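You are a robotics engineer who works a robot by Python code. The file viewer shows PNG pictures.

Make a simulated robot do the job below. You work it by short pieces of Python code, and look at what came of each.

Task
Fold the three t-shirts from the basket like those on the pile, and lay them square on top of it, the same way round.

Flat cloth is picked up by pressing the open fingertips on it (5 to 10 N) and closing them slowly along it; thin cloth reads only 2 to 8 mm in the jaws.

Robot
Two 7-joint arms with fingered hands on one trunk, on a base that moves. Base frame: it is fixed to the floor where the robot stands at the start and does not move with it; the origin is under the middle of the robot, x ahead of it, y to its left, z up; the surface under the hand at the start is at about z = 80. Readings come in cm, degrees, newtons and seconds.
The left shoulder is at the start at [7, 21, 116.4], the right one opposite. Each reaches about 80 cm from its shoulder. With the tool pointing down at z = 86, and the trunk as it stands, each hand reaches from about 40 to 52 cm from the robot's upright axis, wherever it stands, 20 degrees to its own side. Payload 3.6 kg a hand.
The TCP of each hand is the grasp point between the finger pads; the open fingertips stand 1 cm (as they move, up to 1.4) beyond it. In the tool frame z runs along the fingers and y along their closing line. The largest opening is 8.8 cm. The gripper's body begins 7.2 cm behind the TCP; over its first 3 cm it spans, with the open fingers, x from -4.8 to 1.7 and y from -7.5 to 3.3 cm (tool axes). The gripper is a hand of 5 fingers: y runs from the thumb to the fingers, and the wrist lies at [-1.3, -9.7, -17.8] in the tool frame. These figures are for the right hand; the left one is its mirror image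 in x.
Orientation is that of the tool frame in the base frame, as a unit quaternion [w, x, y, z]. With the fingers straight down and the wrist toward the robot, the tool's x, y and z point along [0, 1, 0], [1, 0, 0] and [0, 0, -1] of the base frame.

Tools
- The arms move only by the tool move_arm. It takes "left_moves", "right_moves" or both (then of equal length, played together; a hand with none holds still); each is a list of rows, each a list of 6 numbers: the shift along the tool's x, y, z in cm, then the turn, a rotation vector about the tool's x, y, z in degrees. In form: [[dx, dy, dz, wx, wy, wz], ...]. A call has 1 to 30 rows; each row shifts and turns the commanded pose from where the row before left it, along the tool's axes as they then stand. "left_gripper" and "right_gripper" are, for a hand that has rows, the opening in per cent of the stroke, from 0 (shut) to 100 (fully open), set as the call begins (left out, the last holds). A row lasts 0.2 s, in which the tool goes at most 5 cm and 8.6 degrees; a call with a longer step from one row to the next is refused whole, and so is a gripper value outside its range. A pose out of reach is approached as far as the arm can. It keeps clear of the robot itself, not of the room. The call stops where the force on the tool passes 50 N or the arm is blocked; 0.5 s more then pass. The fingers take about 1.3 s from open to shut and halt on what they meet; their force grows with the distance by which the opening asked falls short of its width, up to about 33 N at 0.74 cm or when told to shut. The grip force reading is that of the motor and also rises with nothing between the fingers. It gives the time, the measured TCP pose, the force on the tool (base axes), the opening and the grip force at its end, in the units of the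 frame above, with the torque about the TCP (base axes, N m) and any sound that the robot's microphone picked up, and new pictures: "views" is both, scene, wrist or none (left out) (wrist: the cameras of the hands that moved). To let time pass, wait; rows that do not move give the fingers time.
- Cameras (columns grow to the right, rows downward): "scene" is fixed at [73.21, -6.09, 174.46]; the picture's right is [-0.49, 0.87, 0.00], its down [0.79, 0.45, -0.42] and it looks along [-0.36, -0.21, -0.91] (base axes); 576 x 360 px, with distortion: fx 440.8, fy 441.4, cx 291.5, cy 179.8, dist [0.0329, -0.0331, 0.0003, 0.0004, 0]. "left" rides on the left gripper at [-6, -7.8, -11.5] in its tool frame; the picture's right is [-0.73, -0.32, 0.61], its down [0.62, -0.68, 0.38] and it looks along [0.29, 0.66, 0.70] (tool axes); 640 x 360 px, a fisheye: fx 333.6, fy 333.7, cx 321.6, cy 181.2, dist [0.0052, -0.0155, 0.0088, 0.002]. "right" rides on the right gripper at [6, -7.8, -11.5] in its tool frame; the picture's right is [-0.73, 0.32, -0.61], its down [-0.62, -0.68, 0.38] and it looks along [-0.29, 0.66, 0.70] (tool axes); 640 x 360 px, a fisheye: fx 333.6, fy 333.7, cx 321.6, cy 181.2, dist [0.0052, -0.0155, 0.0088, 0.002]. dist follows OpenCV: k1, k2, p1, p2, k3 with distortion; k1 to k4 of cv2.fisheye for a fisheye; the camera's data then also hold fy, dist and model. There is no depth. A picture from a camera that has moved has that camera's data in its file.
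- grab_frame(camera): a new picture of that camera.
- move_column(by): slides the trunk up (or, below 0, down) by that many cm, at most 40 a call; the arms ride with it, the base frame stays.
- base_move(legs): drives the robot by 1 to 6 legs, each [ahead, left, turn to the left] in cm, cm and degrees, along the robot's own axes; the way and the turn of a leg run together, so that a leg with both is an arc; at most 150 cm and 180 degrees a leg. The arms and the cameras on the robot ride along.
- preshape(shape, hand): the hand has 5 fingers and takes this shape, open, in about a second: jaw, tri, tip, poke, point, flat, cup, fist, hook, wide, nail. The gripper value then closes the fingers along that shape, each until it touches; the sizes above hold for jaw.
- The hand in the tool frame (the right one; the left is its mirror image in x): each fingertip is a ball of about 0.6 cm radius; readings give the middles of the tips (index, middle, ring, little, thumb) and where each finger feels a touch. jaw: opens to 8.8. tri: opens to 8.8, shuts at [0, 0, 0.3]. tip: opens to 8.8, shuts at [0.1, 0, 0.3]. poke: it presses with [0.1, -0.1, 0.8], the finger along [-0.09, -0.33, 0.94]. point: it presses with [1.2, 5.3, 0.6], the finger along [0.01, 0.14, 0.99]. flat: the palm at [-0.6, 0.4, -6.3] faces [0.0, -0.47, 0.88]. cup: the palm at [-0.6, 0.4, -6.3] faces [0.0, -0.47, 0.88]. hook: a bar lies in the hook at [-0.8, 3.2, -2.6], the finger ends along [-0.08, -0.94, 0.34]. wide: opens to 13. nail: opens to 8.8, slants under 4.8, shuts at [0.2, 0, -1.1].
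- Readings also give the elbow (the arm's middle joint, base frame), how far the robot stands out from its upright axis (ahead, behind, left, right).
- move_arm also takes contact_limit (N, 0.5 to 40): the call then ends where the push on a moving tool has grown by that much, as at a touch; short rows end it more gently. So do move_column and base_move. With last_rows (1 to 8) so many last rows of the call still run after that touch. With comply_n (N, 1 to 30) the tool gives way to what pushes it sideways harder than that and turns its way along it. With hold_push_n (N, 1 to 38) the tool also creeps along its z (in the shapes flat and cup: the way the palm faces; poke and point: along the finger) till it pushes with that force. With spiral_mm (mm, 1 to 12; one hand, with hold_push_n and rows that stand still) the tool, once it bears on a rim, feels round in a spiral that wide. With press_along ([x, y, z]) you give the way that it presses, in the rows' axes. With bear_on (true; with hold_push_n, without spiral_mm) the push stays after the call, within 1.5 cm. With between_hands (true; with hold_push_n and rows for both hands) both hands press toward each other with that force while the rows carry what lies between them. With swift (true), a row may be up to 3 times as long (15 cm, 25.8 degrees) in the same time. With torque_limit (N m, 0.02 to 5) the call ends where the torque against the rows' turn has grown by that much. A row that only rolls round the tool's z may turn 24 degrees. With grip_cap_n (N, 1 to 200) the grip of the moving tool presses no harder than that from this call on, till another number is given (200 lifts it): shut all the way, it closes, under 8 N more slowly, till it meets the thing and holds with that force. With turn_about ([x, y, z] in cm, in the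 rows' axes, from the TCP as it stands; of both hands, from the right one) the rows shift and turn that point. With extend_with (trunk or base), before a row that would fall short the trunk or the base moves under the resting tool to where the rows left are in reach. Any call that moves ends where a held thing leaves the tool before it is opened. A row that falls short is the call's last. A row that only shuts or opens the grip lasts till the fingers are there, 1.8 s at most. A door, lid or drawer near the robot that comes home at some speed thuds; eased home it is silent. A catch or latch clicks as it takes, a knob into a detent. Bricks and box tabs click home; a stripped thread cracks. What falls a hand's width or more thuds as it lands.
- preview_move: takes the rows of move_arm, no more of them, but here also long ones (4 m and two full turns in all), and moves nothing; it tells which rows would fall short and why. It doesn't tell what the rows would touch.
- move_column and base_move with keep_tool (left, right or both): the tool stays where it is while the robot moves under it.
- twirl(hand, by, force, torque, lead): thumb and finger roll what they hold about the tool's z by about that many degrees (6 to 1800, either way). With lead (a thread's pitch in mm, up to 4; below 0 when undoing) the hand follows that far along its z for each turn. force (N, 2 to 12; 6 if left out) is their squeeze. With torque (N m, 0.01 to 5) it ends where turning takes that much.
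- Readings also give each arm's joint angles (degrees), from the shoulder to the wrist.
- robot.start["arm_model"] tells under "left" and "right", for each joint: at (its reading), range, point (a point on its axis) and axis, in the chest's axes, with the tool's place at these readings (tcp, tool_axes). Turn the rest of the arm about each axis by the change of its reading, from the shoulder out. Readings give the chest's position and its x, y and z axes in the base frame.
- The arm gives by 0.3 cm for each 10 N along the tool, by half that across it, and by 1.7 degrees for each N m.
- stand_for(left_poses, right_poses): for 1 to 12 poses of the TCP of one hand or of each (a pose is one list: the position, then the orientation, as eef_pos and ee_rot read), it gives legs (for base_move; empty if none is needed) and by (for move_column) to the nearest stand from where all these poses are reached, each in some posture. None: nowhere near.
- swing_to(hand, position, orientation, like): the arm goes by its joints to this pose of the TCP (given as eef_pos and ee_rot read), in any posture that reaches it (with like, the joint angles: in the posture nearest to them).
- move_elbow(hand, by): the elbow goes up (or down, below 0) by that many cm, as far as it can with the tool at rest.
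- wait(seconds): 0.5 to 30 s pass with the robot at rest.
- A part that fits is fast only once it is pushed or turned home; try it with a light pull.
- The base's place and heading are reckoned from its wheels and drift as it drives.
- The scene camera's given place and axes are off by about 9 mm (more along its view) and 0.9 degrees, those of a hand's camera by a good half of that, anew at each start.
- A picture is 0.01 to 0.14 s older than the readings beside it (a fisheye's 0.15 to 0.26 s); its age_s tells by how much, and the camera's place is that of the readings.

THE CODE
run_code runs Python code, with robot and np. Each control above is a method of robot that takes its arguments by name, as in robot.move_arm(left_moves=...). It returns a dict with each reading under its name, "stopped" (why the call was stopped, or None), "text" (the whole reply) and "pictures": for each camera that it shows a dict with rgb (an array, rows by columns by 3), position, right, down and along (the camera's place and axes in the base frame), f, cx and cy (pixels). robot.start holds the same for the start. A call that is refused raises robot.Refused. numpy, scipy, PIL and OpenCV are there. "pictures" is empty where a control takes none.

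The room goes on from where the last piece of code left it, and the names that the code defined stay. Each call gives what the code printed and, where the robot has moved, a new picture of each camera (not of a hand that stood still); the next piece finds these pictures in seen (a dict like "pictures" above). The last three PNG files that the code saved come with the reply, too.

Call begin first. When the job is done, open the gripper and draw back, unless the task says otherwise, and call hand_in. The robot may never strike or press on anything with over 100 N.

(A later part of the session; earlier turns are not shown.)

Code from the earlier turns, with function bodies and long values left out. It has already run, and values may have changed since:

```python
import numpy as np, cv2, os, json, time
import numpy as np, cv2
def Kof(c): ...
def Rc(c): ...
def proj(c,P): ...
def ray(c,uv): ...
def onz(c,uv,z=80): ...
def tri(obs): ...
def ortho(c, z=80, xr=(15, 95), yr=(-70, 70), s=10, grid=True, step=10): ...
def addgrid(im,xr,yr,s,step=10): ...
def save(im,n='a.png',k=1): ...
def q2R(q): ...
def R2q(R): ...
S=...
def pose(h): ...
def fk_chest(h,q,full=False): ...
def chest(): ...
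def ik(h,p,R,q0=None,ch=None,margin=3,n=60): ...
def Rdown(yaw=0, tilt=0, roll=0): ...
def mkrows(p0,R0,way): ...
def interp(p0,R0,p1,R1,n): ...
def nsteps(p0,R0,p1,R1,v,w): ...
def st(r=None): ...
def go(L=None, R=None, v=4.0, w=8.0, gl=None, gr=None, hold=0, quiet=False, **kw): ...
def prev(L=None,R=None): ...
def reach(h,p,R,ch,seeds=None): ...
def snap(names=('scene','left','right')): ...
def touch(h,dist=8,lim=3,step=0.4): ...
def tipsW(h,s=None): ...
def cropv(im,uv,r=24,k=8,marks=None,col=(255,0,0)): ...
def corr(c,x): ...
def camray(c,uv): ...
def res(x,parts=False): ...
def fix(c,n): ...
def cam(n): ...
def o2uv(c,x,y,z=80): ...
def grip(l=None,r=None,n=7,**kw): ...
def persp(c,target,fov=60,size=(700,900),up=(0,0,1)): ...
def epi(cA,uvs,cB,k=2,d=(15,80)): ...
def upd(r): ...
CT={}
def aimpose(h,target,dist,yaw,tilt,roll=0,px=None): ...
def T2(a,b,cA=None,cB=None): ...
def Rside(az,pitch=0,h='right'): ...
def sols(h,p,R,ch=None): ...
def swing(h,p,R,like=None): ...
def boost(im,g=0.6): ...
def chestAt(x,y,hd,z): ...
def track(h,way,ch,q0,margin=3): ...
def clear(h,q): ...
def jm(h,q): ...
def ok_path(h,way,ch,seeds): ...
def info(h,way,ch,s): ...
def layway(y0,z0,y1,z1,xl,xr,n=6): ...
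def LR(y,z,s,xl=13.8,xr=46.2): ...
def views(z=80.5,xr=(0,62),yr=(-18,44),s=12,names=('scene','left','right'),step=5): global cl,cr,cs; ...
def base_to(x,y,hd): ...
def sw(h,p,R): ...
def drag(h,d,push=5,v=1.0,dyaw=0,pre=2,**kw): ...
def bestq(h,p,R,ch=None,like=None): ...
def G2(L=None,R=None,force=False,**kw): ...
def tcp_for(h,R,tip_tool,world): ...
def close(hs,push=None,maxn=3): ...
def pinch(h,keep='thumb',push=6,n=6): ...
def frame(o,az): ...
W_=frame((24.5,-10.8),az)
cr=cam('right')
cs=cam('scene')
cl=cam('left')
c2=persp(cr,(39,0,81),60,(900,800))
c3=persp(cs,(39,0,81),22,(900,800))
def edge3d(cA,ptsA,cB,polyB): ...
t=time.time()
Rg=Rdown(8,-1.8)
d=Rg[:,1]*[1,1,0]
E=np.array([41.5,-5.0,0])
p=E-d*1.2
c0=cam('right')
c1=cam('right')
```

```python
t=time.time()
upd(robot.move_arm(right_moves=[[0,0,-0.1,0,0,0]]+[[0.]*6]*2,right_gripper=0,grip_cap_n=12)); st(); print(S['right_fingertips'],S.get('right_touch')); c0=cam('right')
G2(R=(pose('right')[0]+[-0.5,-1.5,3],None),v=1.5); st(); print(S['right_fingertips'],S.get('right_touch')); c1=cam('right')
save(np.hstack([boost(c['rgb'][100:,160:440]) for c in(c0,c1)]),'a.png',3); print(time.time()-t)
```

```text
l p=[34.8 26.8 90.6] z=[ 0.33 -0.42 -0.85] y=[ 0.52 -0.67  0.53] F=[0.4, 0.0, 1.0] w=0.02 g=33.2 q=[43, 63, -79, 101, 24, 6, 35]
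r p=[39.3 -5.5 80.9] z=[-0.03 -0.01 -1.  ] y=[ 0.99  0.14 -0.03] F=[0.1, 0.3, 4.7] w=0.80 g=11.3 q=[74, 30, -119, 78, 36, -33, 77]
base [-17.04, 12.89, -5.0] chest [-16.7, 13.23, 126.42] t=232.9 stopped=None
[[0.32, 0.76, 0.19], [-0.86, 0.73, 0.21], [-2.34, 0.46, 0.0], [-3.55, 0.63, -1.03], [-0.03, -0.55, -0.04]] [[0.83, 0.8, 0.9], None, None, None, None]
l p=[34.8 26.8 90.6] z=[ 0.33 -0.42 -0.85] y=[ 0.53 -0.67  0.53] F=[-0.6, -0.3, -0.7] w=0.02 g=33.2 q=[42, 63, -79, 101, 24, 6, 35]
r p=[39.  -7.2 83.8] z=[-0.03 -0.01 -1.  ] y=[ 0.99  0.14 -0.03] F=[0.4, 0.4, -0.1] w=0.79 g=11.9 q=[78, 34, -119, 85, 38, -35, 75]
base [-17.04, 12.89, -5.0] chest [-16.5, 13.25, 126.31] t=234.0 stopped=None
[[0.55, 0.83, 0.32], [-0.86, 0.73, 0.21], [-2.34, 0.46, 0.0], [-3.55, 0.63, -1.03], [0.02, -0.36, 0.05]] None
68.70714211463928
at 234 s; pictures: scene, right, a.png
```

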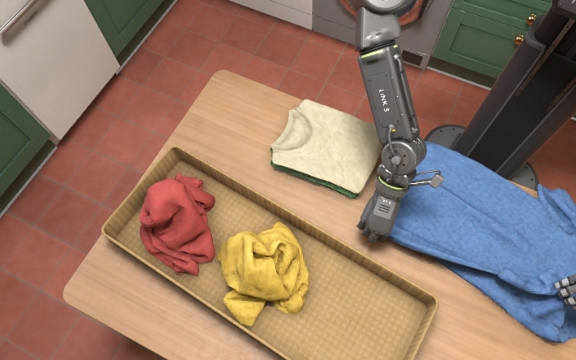

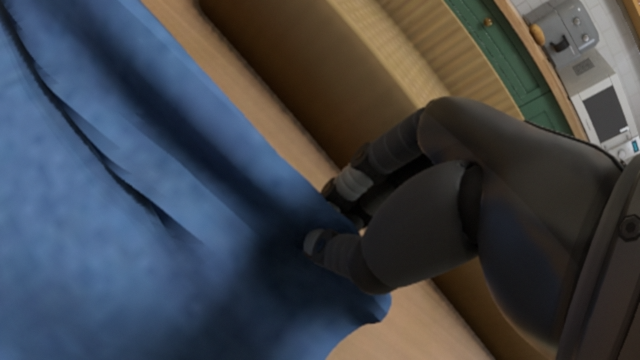

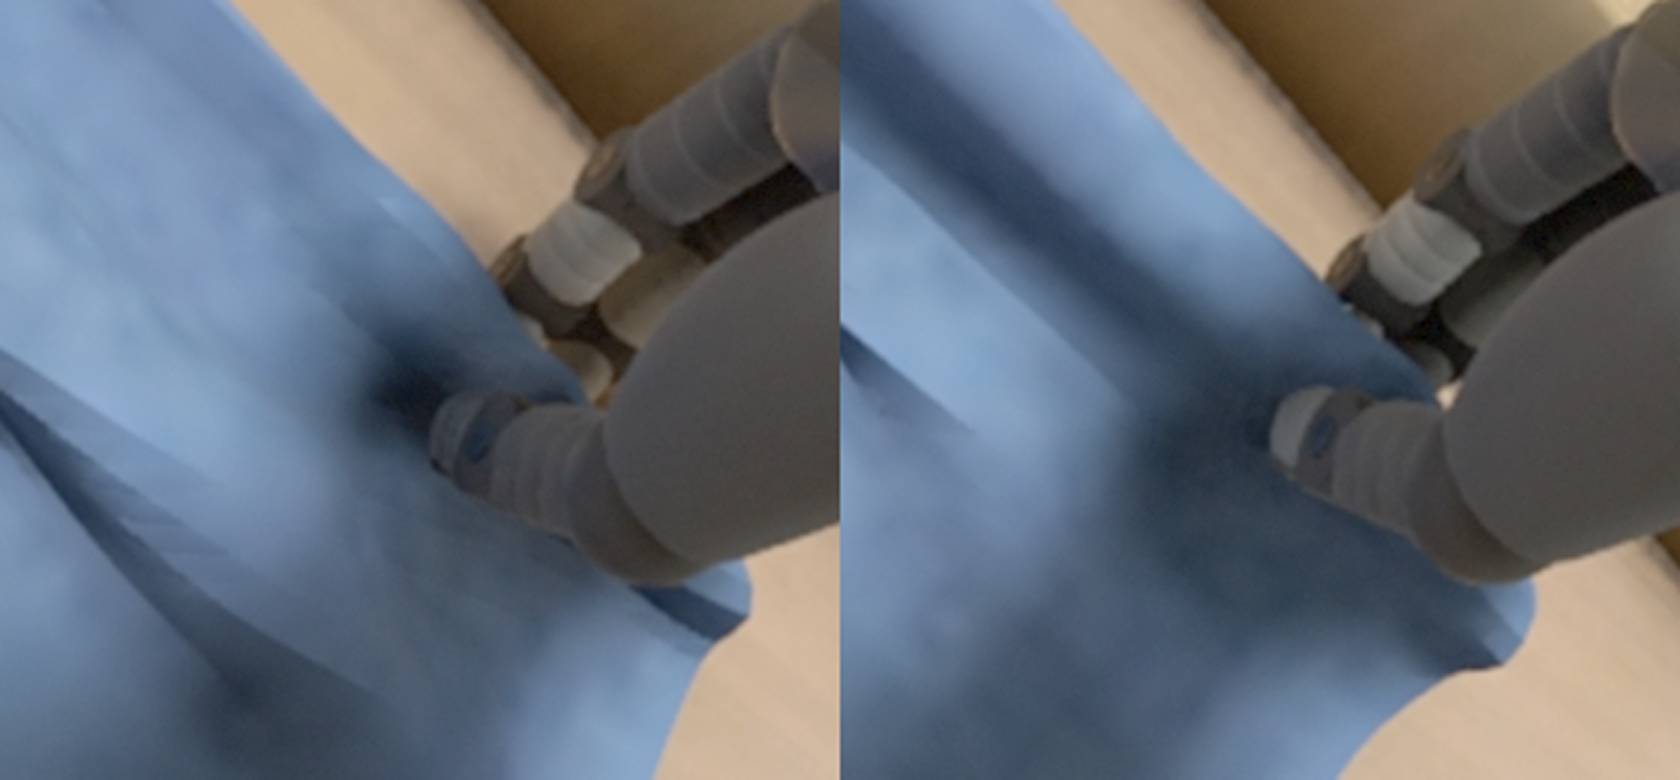

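```python
t=time.time()
G2(L=[(W_(38.5,10,93),Rdown(-42,22))],R=[(W_(4.3,11,87),Rdown(-5,15))],v=1.5,w=5); st(); print(time.time()-t)
cr=cam('right'); cs=cam('scene'); save(ortho(cs,80.5,(5,55),(-18,42),16,step=5),'a.png')
```

```text
l p=[40.8 25.3 93. ] z=[ 0.28 -0.25 -0.93] y=[ 0.69 -0.62  0.37] F=[0.1, -0.2, -0.2] w=0.02 g=33.0 q=[62, 57, -90, 100, 34, -14, 40]
r p=[36.  -8.3 87.1] z=[ 0.26 -0.02 -0.97] y=[ 0.96 -0.09  0.26] F=[-0.4, 0.3, 0.0] w=0.79 g=12.5 q=[69, 44, -110, 104, 3, -57, 103]
base [-17.04, 12.89, -5.0] chest [-16.54, 13.11, 126.16] t=236.0 stopped=None
18.691011905670166
at 236 s; pictures: scene, right, left, a.png
```

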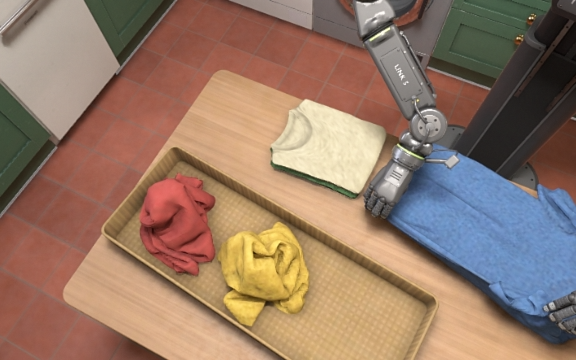

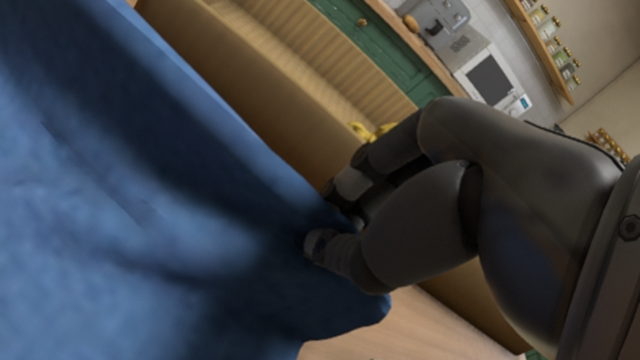

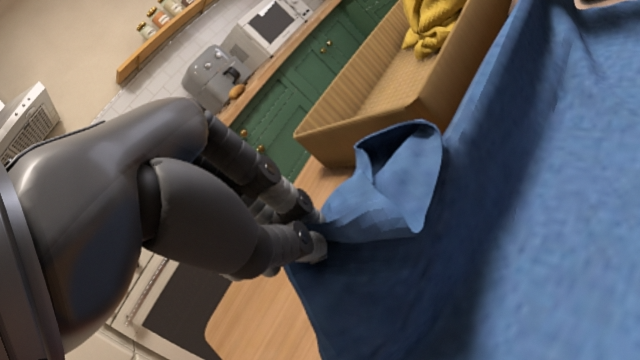

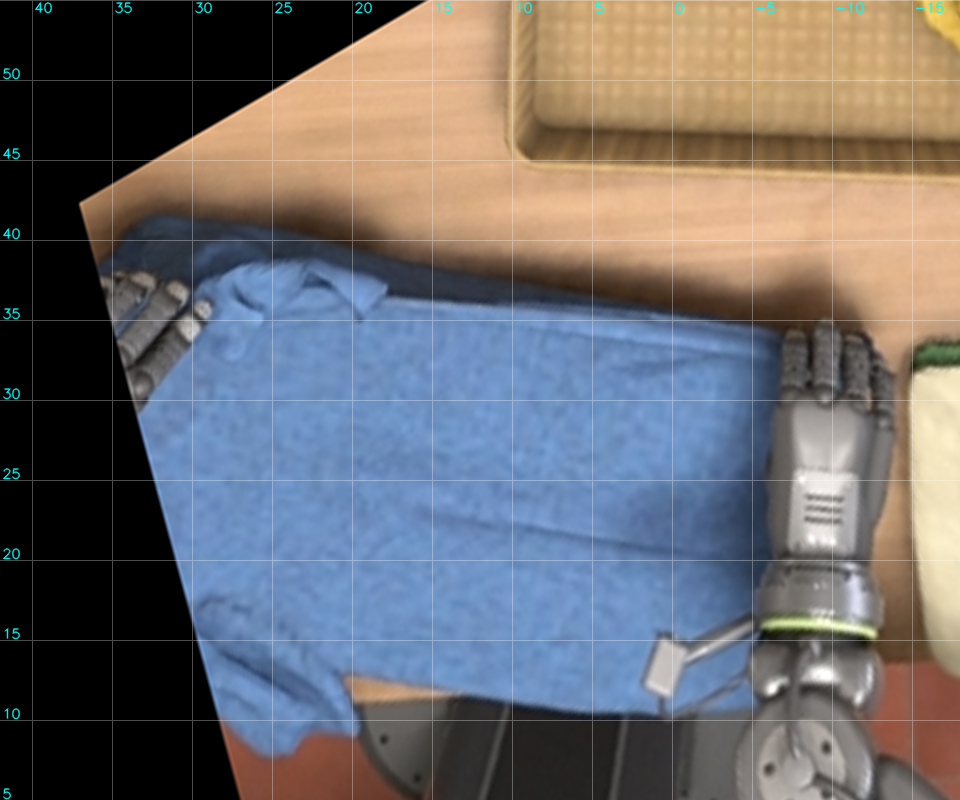

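```python
t=time.time()
G2(L=[(W_(38.5,3,90.5),Rdown(-54,32)),(W_(38.5,-1.5,86.5),Rdown(-62,42)),(W_(38.5,-3,83),Rdown(-66,45))],
   R=[(W_(4.3,7,86),Rdown(-8,30)),(W_(4.3,5.2,84),Rdown(-10,42)),(W_(4.3,4.8,82.6),Rdown(-10,48))],v=1.5,w=5); st(); print(time.time()-t)
cr=cam('right'); cs=cam('scene'); save(ortho(cs,80.5,(5,55),(-18,42),16,step=5),'a.png')
```

```text
l p=[28.  27.8 83. ] z=[ 0.29 -0.65 -0.71] y=[ 0.28 -0.65  0.71] F=[-0.2, 0.1, 0.2] w=0.02 g=32.3 q=[33, 57, -84, 81, 21, 43, 27]
r p=[29.9 -7.2 82.5] z=[ 0.73 -0.13 -0.67] y=[ 0.66 -0.11  0.74] F=[0.2, 0.1, -0.1] w=0.79 g=12.5 q=[36, 39, -100, 95, -54, -81, 122]
base [-17.04, 12.89, -5.0] chest [-16.68, 13.16, 126.25] t=243.1 stopped=None
77.41609954833984
at 243 s; pictures: scene, right, left, a.png
```

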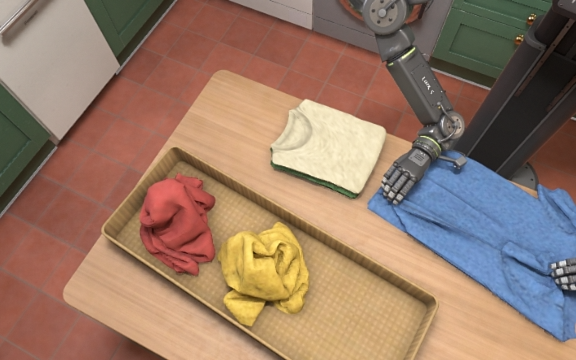

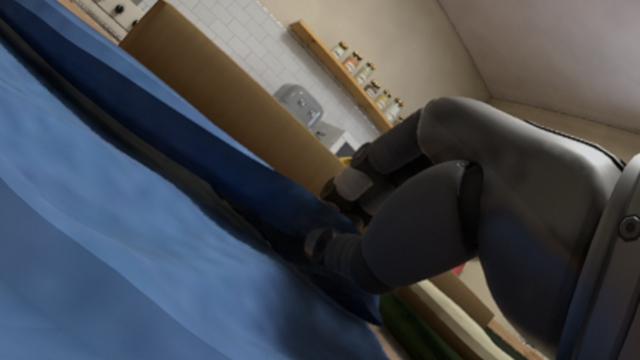

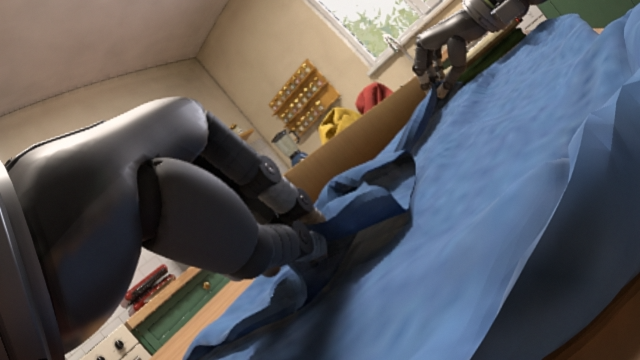

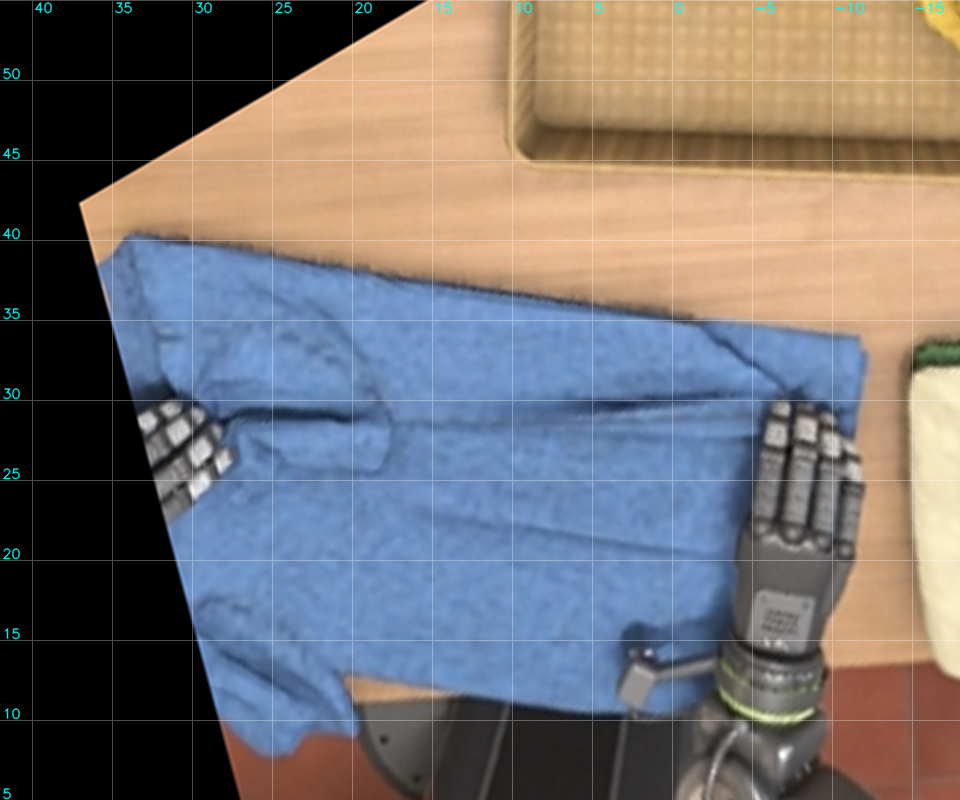

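```python
t=time.time()
G2(L=[(W_(38.5,5,90),Rdown(-60,38)),(W_(38.5,1.5,86.5),Rdown(-62,42)),(W_(38.5,-0.3,83),Rdown(-64,45))],
   R=[(W_(4.3,6,84),Rdown(-10,45)),(W_(4.3,5.6,83.3),Rdown(-10,45)),(W_(4.3,5.3,82.6),Rdown(-10,46))],v=2,w=5); st(); print(time.time()-t)
def drawframe(im,W,xr,yr,s,vs=(-9.75,0,9.75),us=(0,49),col=(255,0,0)):
    f=lambda p:(int((yr[1]-p[1])*s),int((xr[1]-p[0])*s))
    im=im.copy()
    for v in vs: cv2.line(im,f(W(us[0],v)),f(W(us[-1],v)),col,1,cv2.LINE_AA)
    for u in us: cv2.line(im,f(W(u,vs[0])),f(W(u,vs[-1])),col,1,cv2.LINE_AA)
    return im
def show(c,W=None,z=80.7,xr=(5,55),yr=(-18,42),s=16,**kw):
    im=ortho(c,z,xr,yr,s,step=5)
    return im if W is None else drawframe(im,W,xr,yr,s,**kw)
cs=cam('scene'); save(show(cs,W_),'a.png')
```

```text
l p=[30.7 27.3 82.9] z=[ 0.31 -0.63 -0.71] y=[ 0.31 -0.64  0.7 ] F=[-0.2, 0.7, 0.6] w=0.02 g=32.7 q=[34, 54, -82, 78, 20, 42, 29]
r p=[30.4 -7.5 82.6] z=[ 0.7  -0.13 -0.7 ] y=[ 0.69 -0.12  0.72] F=[0.2, -0.4, -0.3] w=0.79 g=12.3 q=[22, 39, -79, 96, -60, -69, 114]
base [-17.04, 12.89, -5.0] chest [-16.7, 13.15, 126.27] t=246.2 stopped=None
32.48069715499878
at 246 s; pictures: scene, right, left, a.png
```

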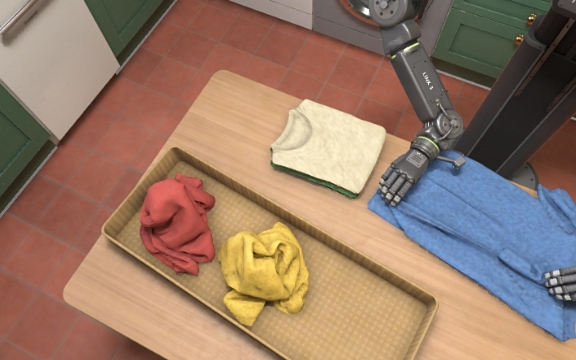

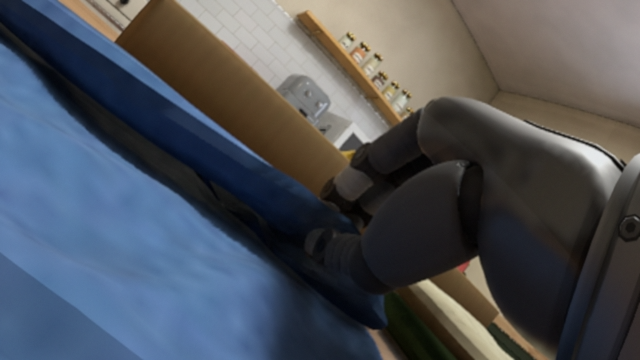

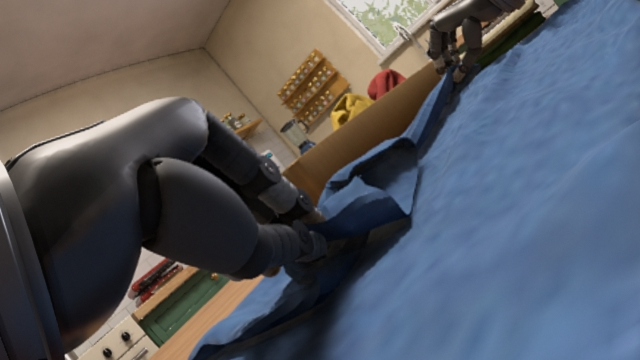

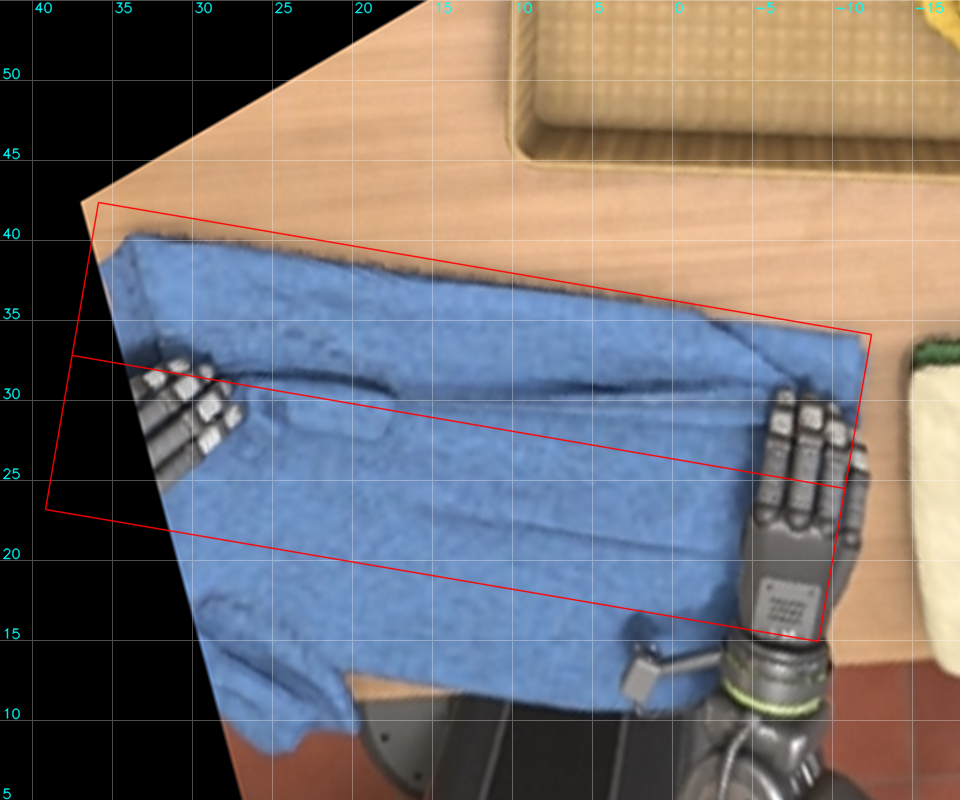

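```python
t=time.time()
G2(L=[(W_(38.5,6,89),Rdown(-45,30)),(W_(38.5,13,89.5),Rdown(-15,12)),(W_(38.3,19.5,85.5),Rdown(15,0))],
   R=[(W_(4.3,8,85),Rdown(-10,30)),(W_(4.3,11,85.5),Rdown(-10,15)),(W_(4.3,13.5,84),Rdown(-10,5))],v=2.5,w=7); st(); print(time.time()-t)
cs=cam('scene'); save(show(cs,W_),'a.png')
```

```text
l p=[50.3 23.4 85.8] z=[-0.  0. -1.] y=[0.97 0.25 0.  ] F=[0.2, -0.7, -0.8] w=0.02 g=33.2 q=[45, 14, -46, 61, 9, -66, 56]
r p=[38.6 -8.9 84.1] z=[ 0.09 -0.01 -1.  ] y=[ 0.98 -0.17  0.09] F=[-0.4, 1.0, 0.4] w=0.79 g=12.1 q=[45, 38, -73, 91, 14, -59, 72]
base [-17.04, 12.89, -5.0] chest [-16.57, 13.13, 126.37] t=249.6 stopped=None
47.338112115859985
at 250 s; pictures: scene, right, left, a.png
```

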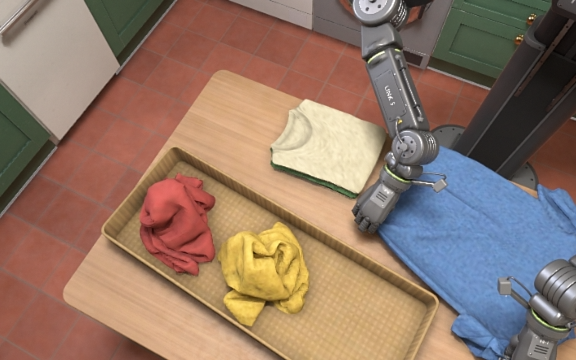

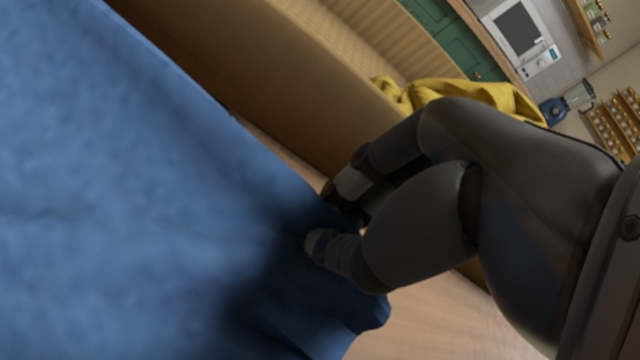

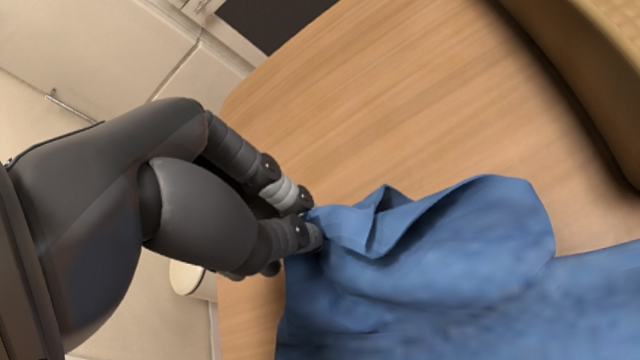

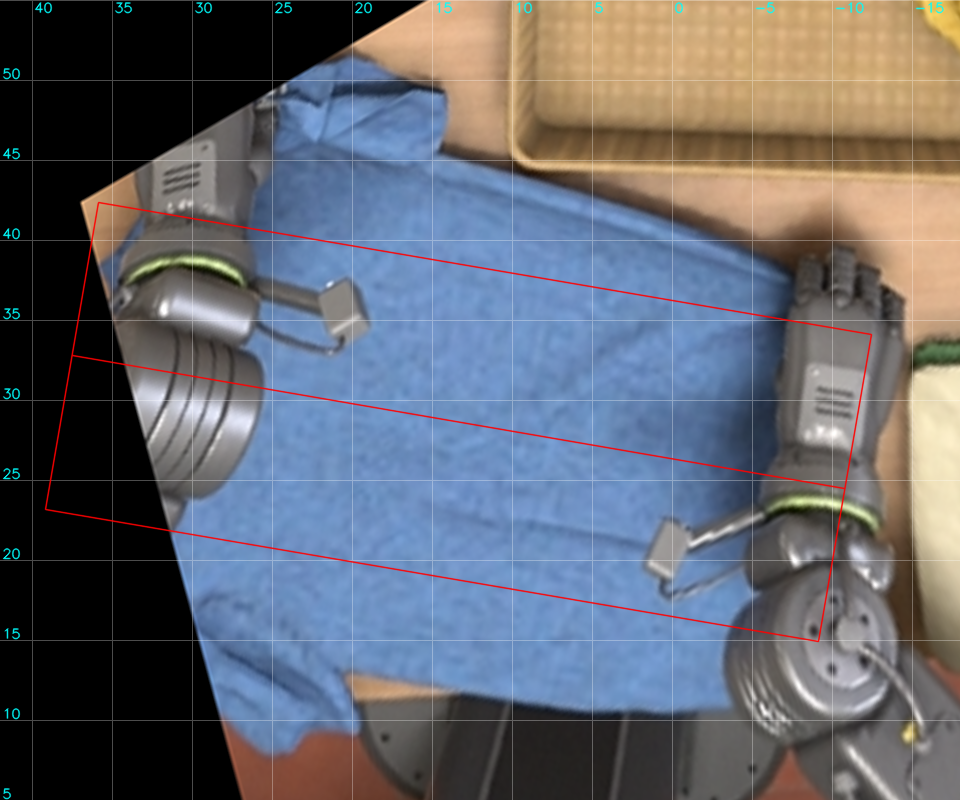

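```python
t=time.time()
G2(L=[(W_(38.5,14.5,89),Rdown(0,10)),(W_(38.5,9,90),Rdown(-20,22)),(W_(38.5,4,88),Rdown(-40,33)),(W_(38.5,1.2,85.3),Rdown(-52,41)),(W_(38.5,0.3,83),Rdown(-58,45))],
   R=[(W_(4.3,11.5,85),Rdown(-10,12)),(W_(4.3,9,85.5),Rdown(-10,24)),(W_(4.3,7,85),Rdown(-10,35)),(W_(4.3,5.7,83.8),Rdown(-10,43)),(W_(4.3,5.2,82.6),Rdown(-10,46))],v=2,w=7); st(); print(time.time()-t)
cs=cam('scene'); save(show(cs,W_),'a.png')
```

```text
l p=[31.1 27.2 82.8] z=[ 0.38 -0.6  -0.7 ] y=[ 0.38 -0.59  0.71] F=[0.0, -0.4, 0.9] w=0.02 g=33.0 q=[12, 49, -50, 81, -3, 35, 42]
r p=[30.2 -7.4 82.6] z=[ 0.71 -0.12 -0.7 ] y=[ 0.69 -0.12  0.72] F=[0.6, -0.8, -0.5] w=0.79 g=12.2 q=[21, 39, -77, 96, -61, -68, 114]
base [-17.04, 12.89, -5.0] chest [-16.7, 13.19, 126.31] t=254.9 stopped=None
63.247453451156616
at 255 s; pictures: scene, right, left, a.png
```

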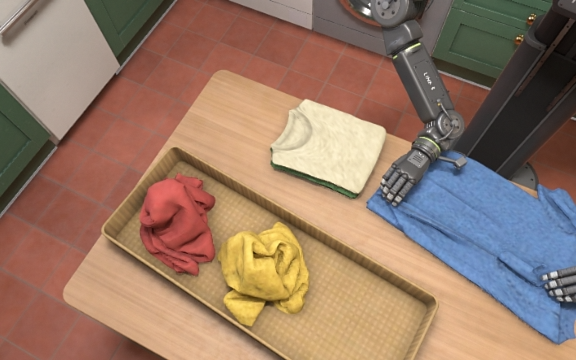

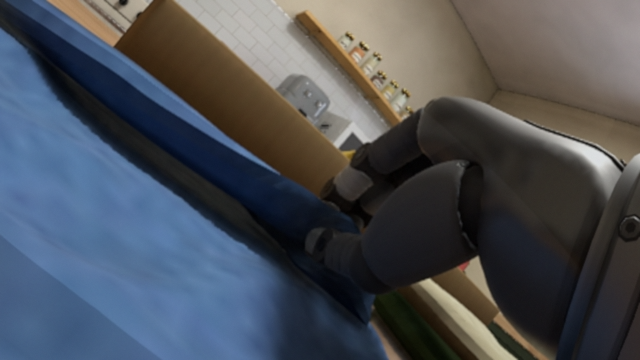

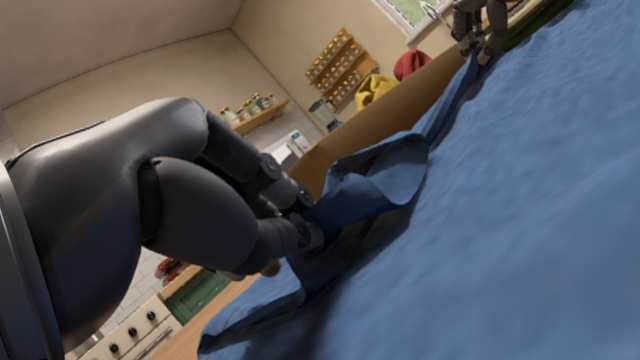

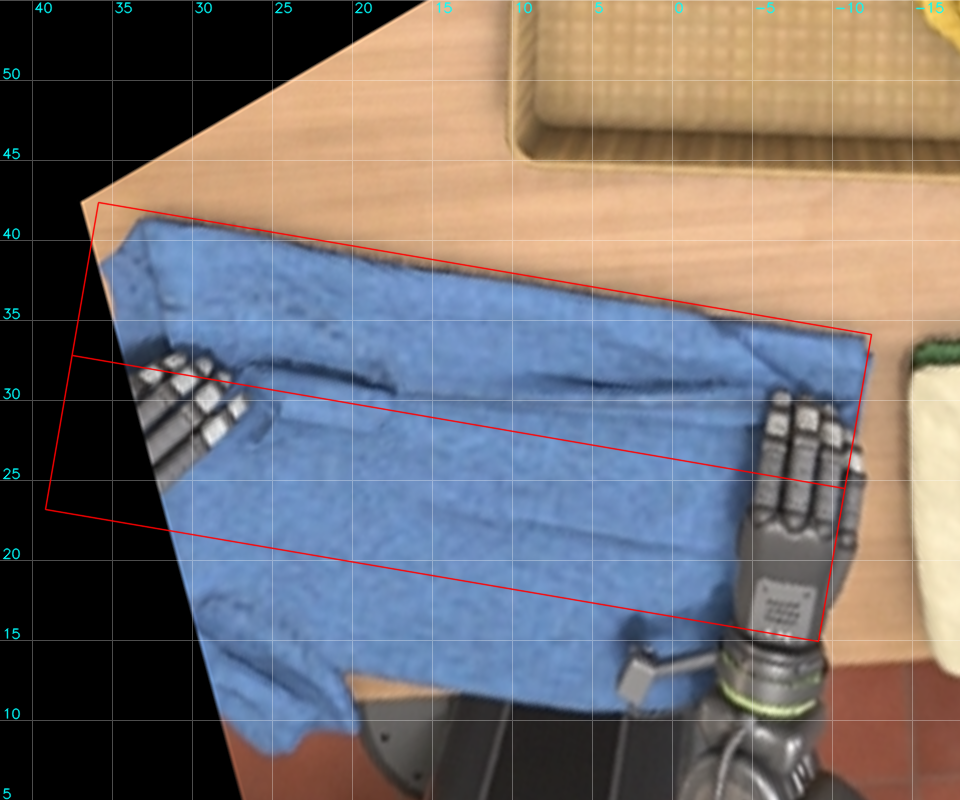

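```python
t=time.time()
pL,RL=pose('left'); pR,RR=pose('right')
G2(L=(pL+[0,0,0.3],RL),R=(pR+[0,0,0.3],RR),gl=30,gr=30,hold=3)
hz=lambda R:R[:,2]*[1,1,0]/np.linalg.norm(R[:2,2])
G2(L=[(pL-hz(RL)*3.5+[0,0,0.6],RL),(pL-hz(RL)*6+[0,0,5],RL)],R=[(pR-hz(RR)*3.5+[0,0,0.6],RR),(pR-hz(RR)*6+[0,0,5],RR)],v=2.5)
print(time.time()-t)
VL=aimpose('left',(28,26,80),34,-10,0,px=(460,200)); VR=((26,-18,102),Rdown(10,0))
print(VL[0]); 
G2(L=[((24,33,96),Rdown(-35,20)),VL],R=[((26,-10,95),Rdown(0,20)),VR]); st(); print(time.time()-t)
cs=cam('scene'); cl=cam('left'); save(show(cs,W_),'a.png'); save(show(cl,W_),'b.png')
```

```text
69.62700462341309
[22.36077602 33.16239768 99.91068664]
Traceback (most recent call last):
  File "code66", line 10, in <module>
    G2(L=[((24,33,96),Rdown(-35,20)),VL],R=[((26,-10,95),Rdown(0,20)),VR]); st(); print(time.time()-t)
    ~~^^^^^^^^^^^^^^^^^^^^^^^^^^^^^^^^^^^^^^^^^^^^^^^^^^^^^^^^^^^^^^^^^^^^
  File "code50", line 25, in G2
    if not tx.startswith('every') and not force: raise RuntimeError('\n'.join(l for l in tx.split('\n') if 'fingertips' not in l))
                                                 ^^^^^^^^^^^^^^^^^^^^^^^^^^^^^^^^^^^^^^^^^^^^^^^^^^^^^^^^^^^^^^^^^^^^^^^^^^^^^^^^^
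RuntimeError: left hand would fall short: row 2 (row 2: joint 4 at its end (1 is at the shoulder); short by 1.9 cm and 13.0 degrees; the last pose is in reach with the trunk moved by 5.0 cm; with extend_with the robot looks for a place from which the rows are in reach)
at 261 s; pictures: scene, right, left
```

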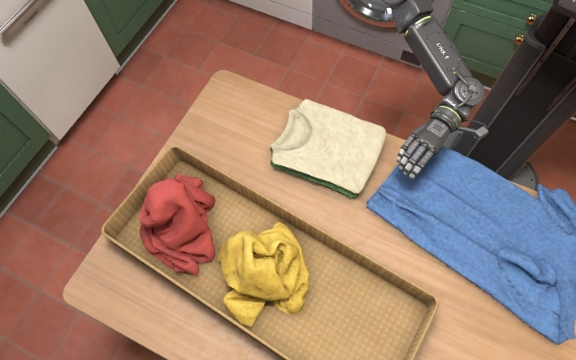

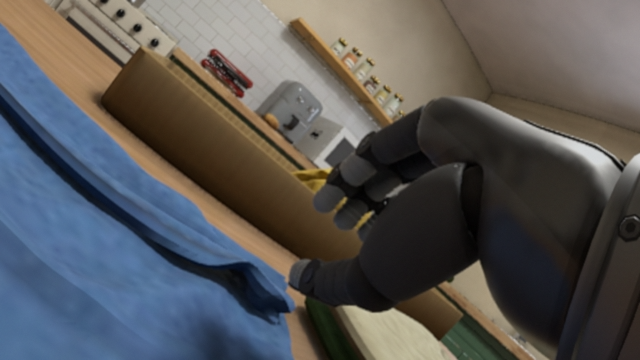

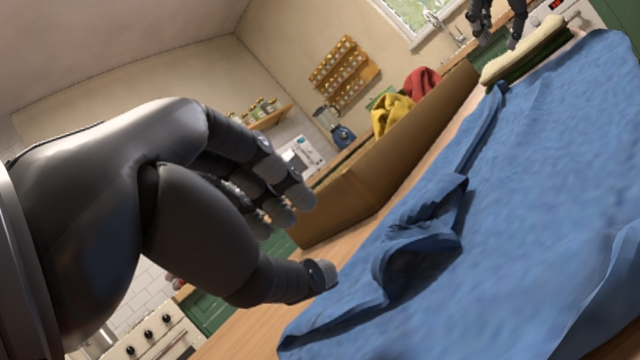

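```python
t=time.time()
r=upd(robot.move_column(by=8))
G2(L=[VL],R=[((26,-4,100),Rdown(5,0))]); st(); print(time.time()-t)
cs=cam('scene'); cl=cam('left'); cr=cam('right'); save(show(cs,W_),'a.png'); save(show(cl,W_),'b.png'); save(show(cr,W_),'c.png')
```

```text
l p=[ 22.4  33.1 100. ] z=[ 0.  0. -1.] y=[ 0.99 -0.17  0.  ] F=[-0.4, -0.9, -0.1] w=2.63 g=0.1 q=[-7, 59, -24, 138, 19, -70, 50]
r p=[26.1 -3.9 99.8] z=[-0. -0. -1.] y=[ 1.    0.09 -0.  ] F=[-1.0, -0.4, 0.1] w=2.50 g=0.0 q=[30, 46, -56, 125, 21, -77, 55]
base [-17.04, 12.89, -5.0] chest [-16.63, 13.04, 134.29] t=264.7 stopped=None
6.666148662567139
at 265 s; pictures: scene, right, left, a.png, b.png, c.png
```

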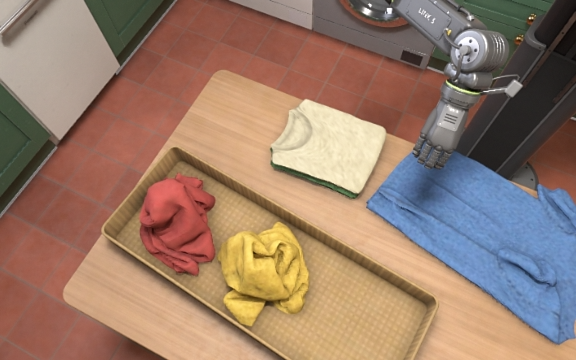

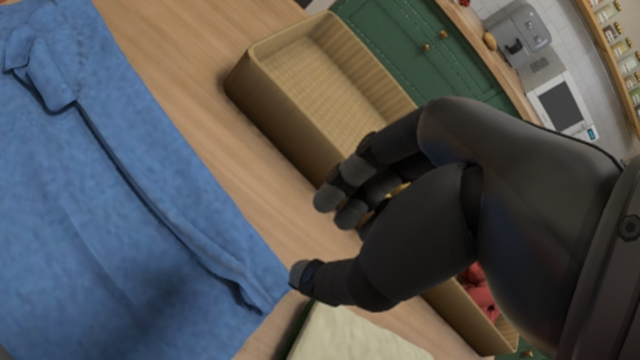

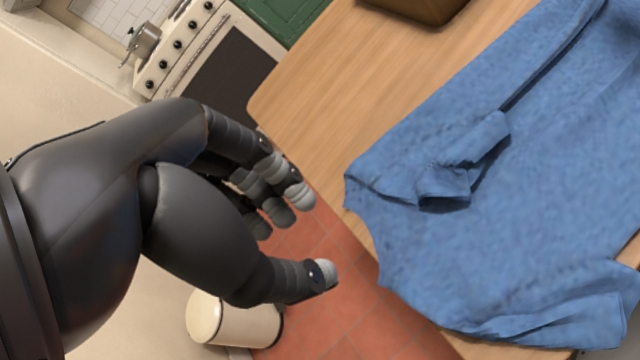

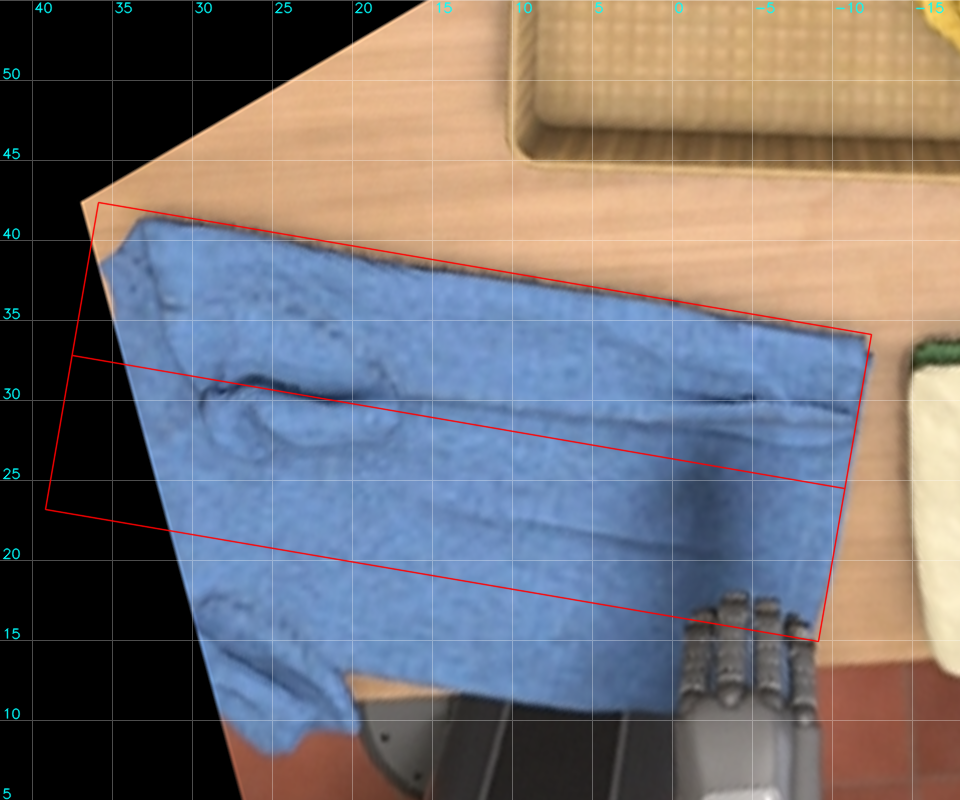

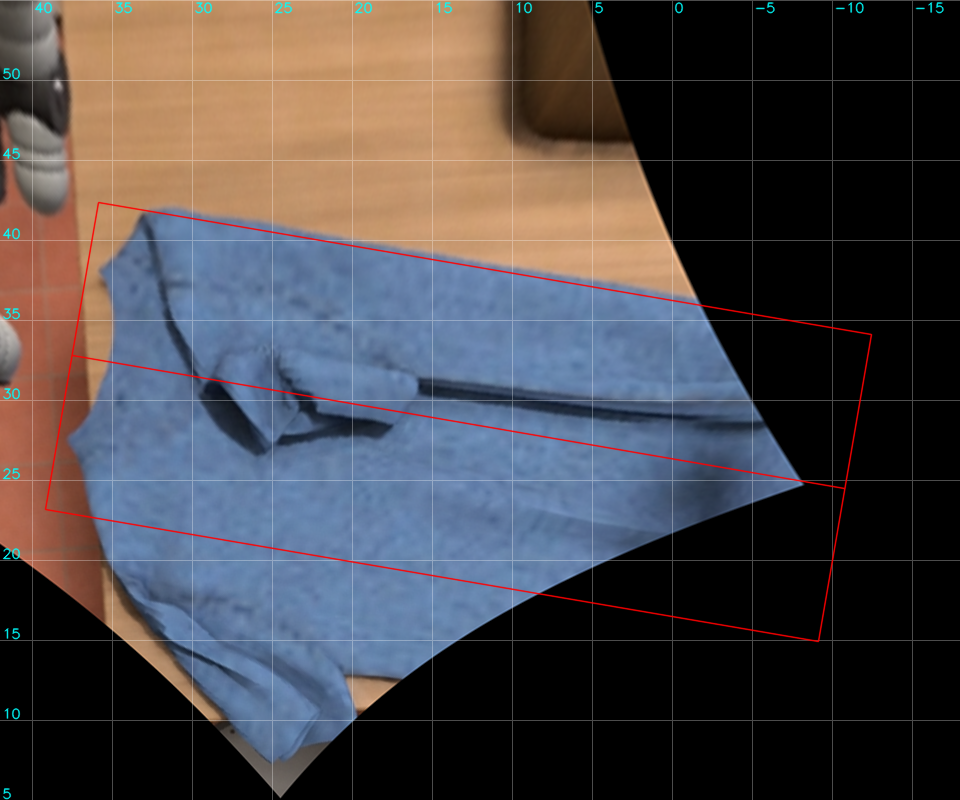

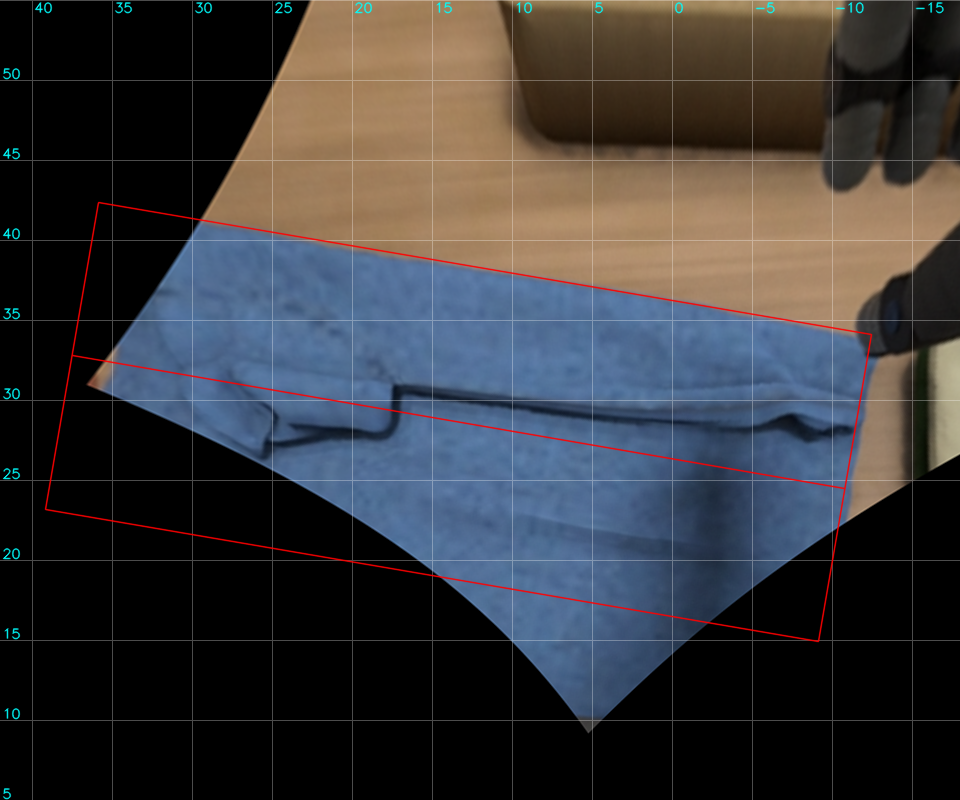

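```python
r=upd(robot.preshape(shape='flat',hand='left')); print(S['left_fingertips'],S['left_gripper_width']); st()
for tl in(0,8,15,22,28):
    R=Rdown(0,tl); print(tl,np.round(np.array(S['left_fingertips'])@R.T,1).tolist(),'cam',np.round(R@CT['left']['position'],1),'palm',np.round(R@[.6,.4,-6.3],1))
```

```text
[[-0.87, 7.69, -1.72], [0.86, 8.7, -1.37], [2.71, 7.72, -1.63], [4.45, 5.88, -2.49], [-3.95, 4.36, -3.78]] 8.06
l p=[ 22.4  33.1 100. ] z=[ 0.  0. -1.] y=[ 0.99 -0.17  0.  ] F=[0.5, 0.4, -0.6] w=8.06 g=0.0 q=[-6, 59, -24, 138, 20, -70, 50]
r p=[26.1 -4.  99.8] z=[-0. -0. -1.] y=[ 1.    0.09 -0.  ] F=[0.6, 0.2, 0.1] w=2.50 g=0.0 q=[30, 46, -56, 125, 21, -77, 55]
base [-17.04, 12.89, -5.0] chest [-16.64, 13.04, 134.29] t=265.6 stopped=None
0 [[7.7, -0.9, 1.7], [8.7, 0.9, 1.4], [7.7, 2.7, 1.6], [5.9, 4.4, 2.5], [4.4, -4.0, 3.8]] cam [-8.2 -6.6 10.6] palm [0.4 0.6 6.3]
8 [[7.4, -0.9, 2.8], [8.4, 0.9, 2.6], [7.4, 2.7, 2.7], [5.5, 4.4, 3.3], [3.8, -4.0, 4.4]] cam [-9.6 -6.6  9.4] palm [-0.5  0.6  6.3]
15 [[7.0, -0.9, 3.7], [8.0, 0.9, 3.6], [7.0, 2.7, 3.6], [5.0, 4.4, 3.9], [3.2, -4.0, 4.8]] cam [-10.6  -6.6   8.1] palm [-1.2  0.6  6.2]
22 [[6.5, -0.9, 4.5], [7.6, 0.9, 4.5], [6.5, 2.7, 4.4], [4.5, 4.4, 4.5], [2.6, -4.0, 5.1]] cam [-11.6  -6.6   6.8] palm [-2.   0.6  6. ]
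28 [[6.0, -0.9, 5.1], [7.0, 0.9, 5.3], [6.1, 2.7, 5.1], [4.0, 4.4, 5.0], [2.1, -4.0, 5.4]] cam [-12.2  -6.6   5.5] palm [-2.6  0.6  5.8]
at 266 s; pictures: scene, left
```

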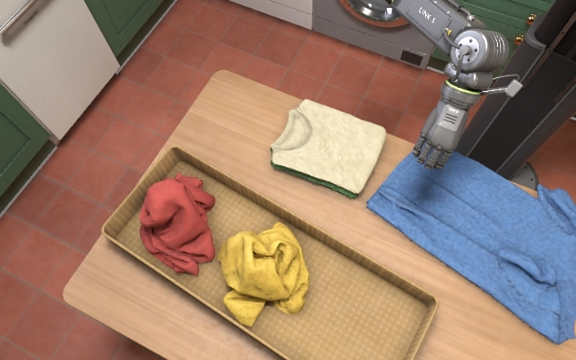

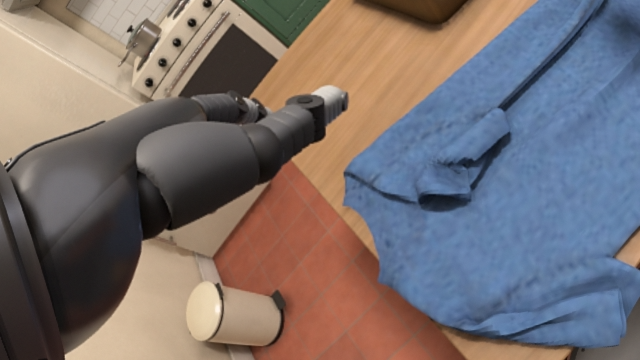

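```python
def flatpose(h,x,y,zb,yaw,tilt=18):
    R=Rdown(yaw,tilt); s=1 if h=='left' else -1
    tip=np.array([1.0*s,7.9,-1.62])
    return (np.array([x,y,zb+0.6])-R@tip,R)
t=time.time()
Lw=[flatpose('left',35,24,88,-15),flatpose('left',35,24,82,-15),flatpose('left',33,24.3,81.1,-15),flatpose('left',23,26,80.9,-15),flatpose('left',22,26,88,-15)]
print(prev(L=Lw)[:300])
G2(L=Lw[:2]); G2(L=Lw[2:],v=2); st(); print(time.time()-t)
cs=cam('scene'); save(show(cs,W_),'a.png')
```

```text
every row is in reach
left fingertips at the last pose, as now bent (base frame): [[21.3, 24.2, 88.6], [22.8, 25.7, 88.6], [22.3, 27.7, 88.5], [20.8, 29.9, 88.8], [16.9, 22.3, 89.5]]
l p=[14.9 26.7 84.9] z=[ 0.3  -0.08 -0.95] y=[ 0.92 -0.24  0.31] F=[-0.7, 0.1, 0.1] w=0.01 g=0.3 q=[-35, 28, -23, 116, -37, -27, 55]
r p=[26.  -4.1 99.9] z=[-0. -0. -1.] y=[ 1.    0.09 -0.  ] F=[-0.5, 1.1, 0.1] w=2.50 g=0.0 q=[30, 46, -56, 125, 21, -77, 55]
base [-17.04, 12.89, -5.0] chest [-16.79, 13.01, 134.33] t=270.4 stopped=None
49.945525884628296
at 270 s; pictures: scene, left, a.png
```

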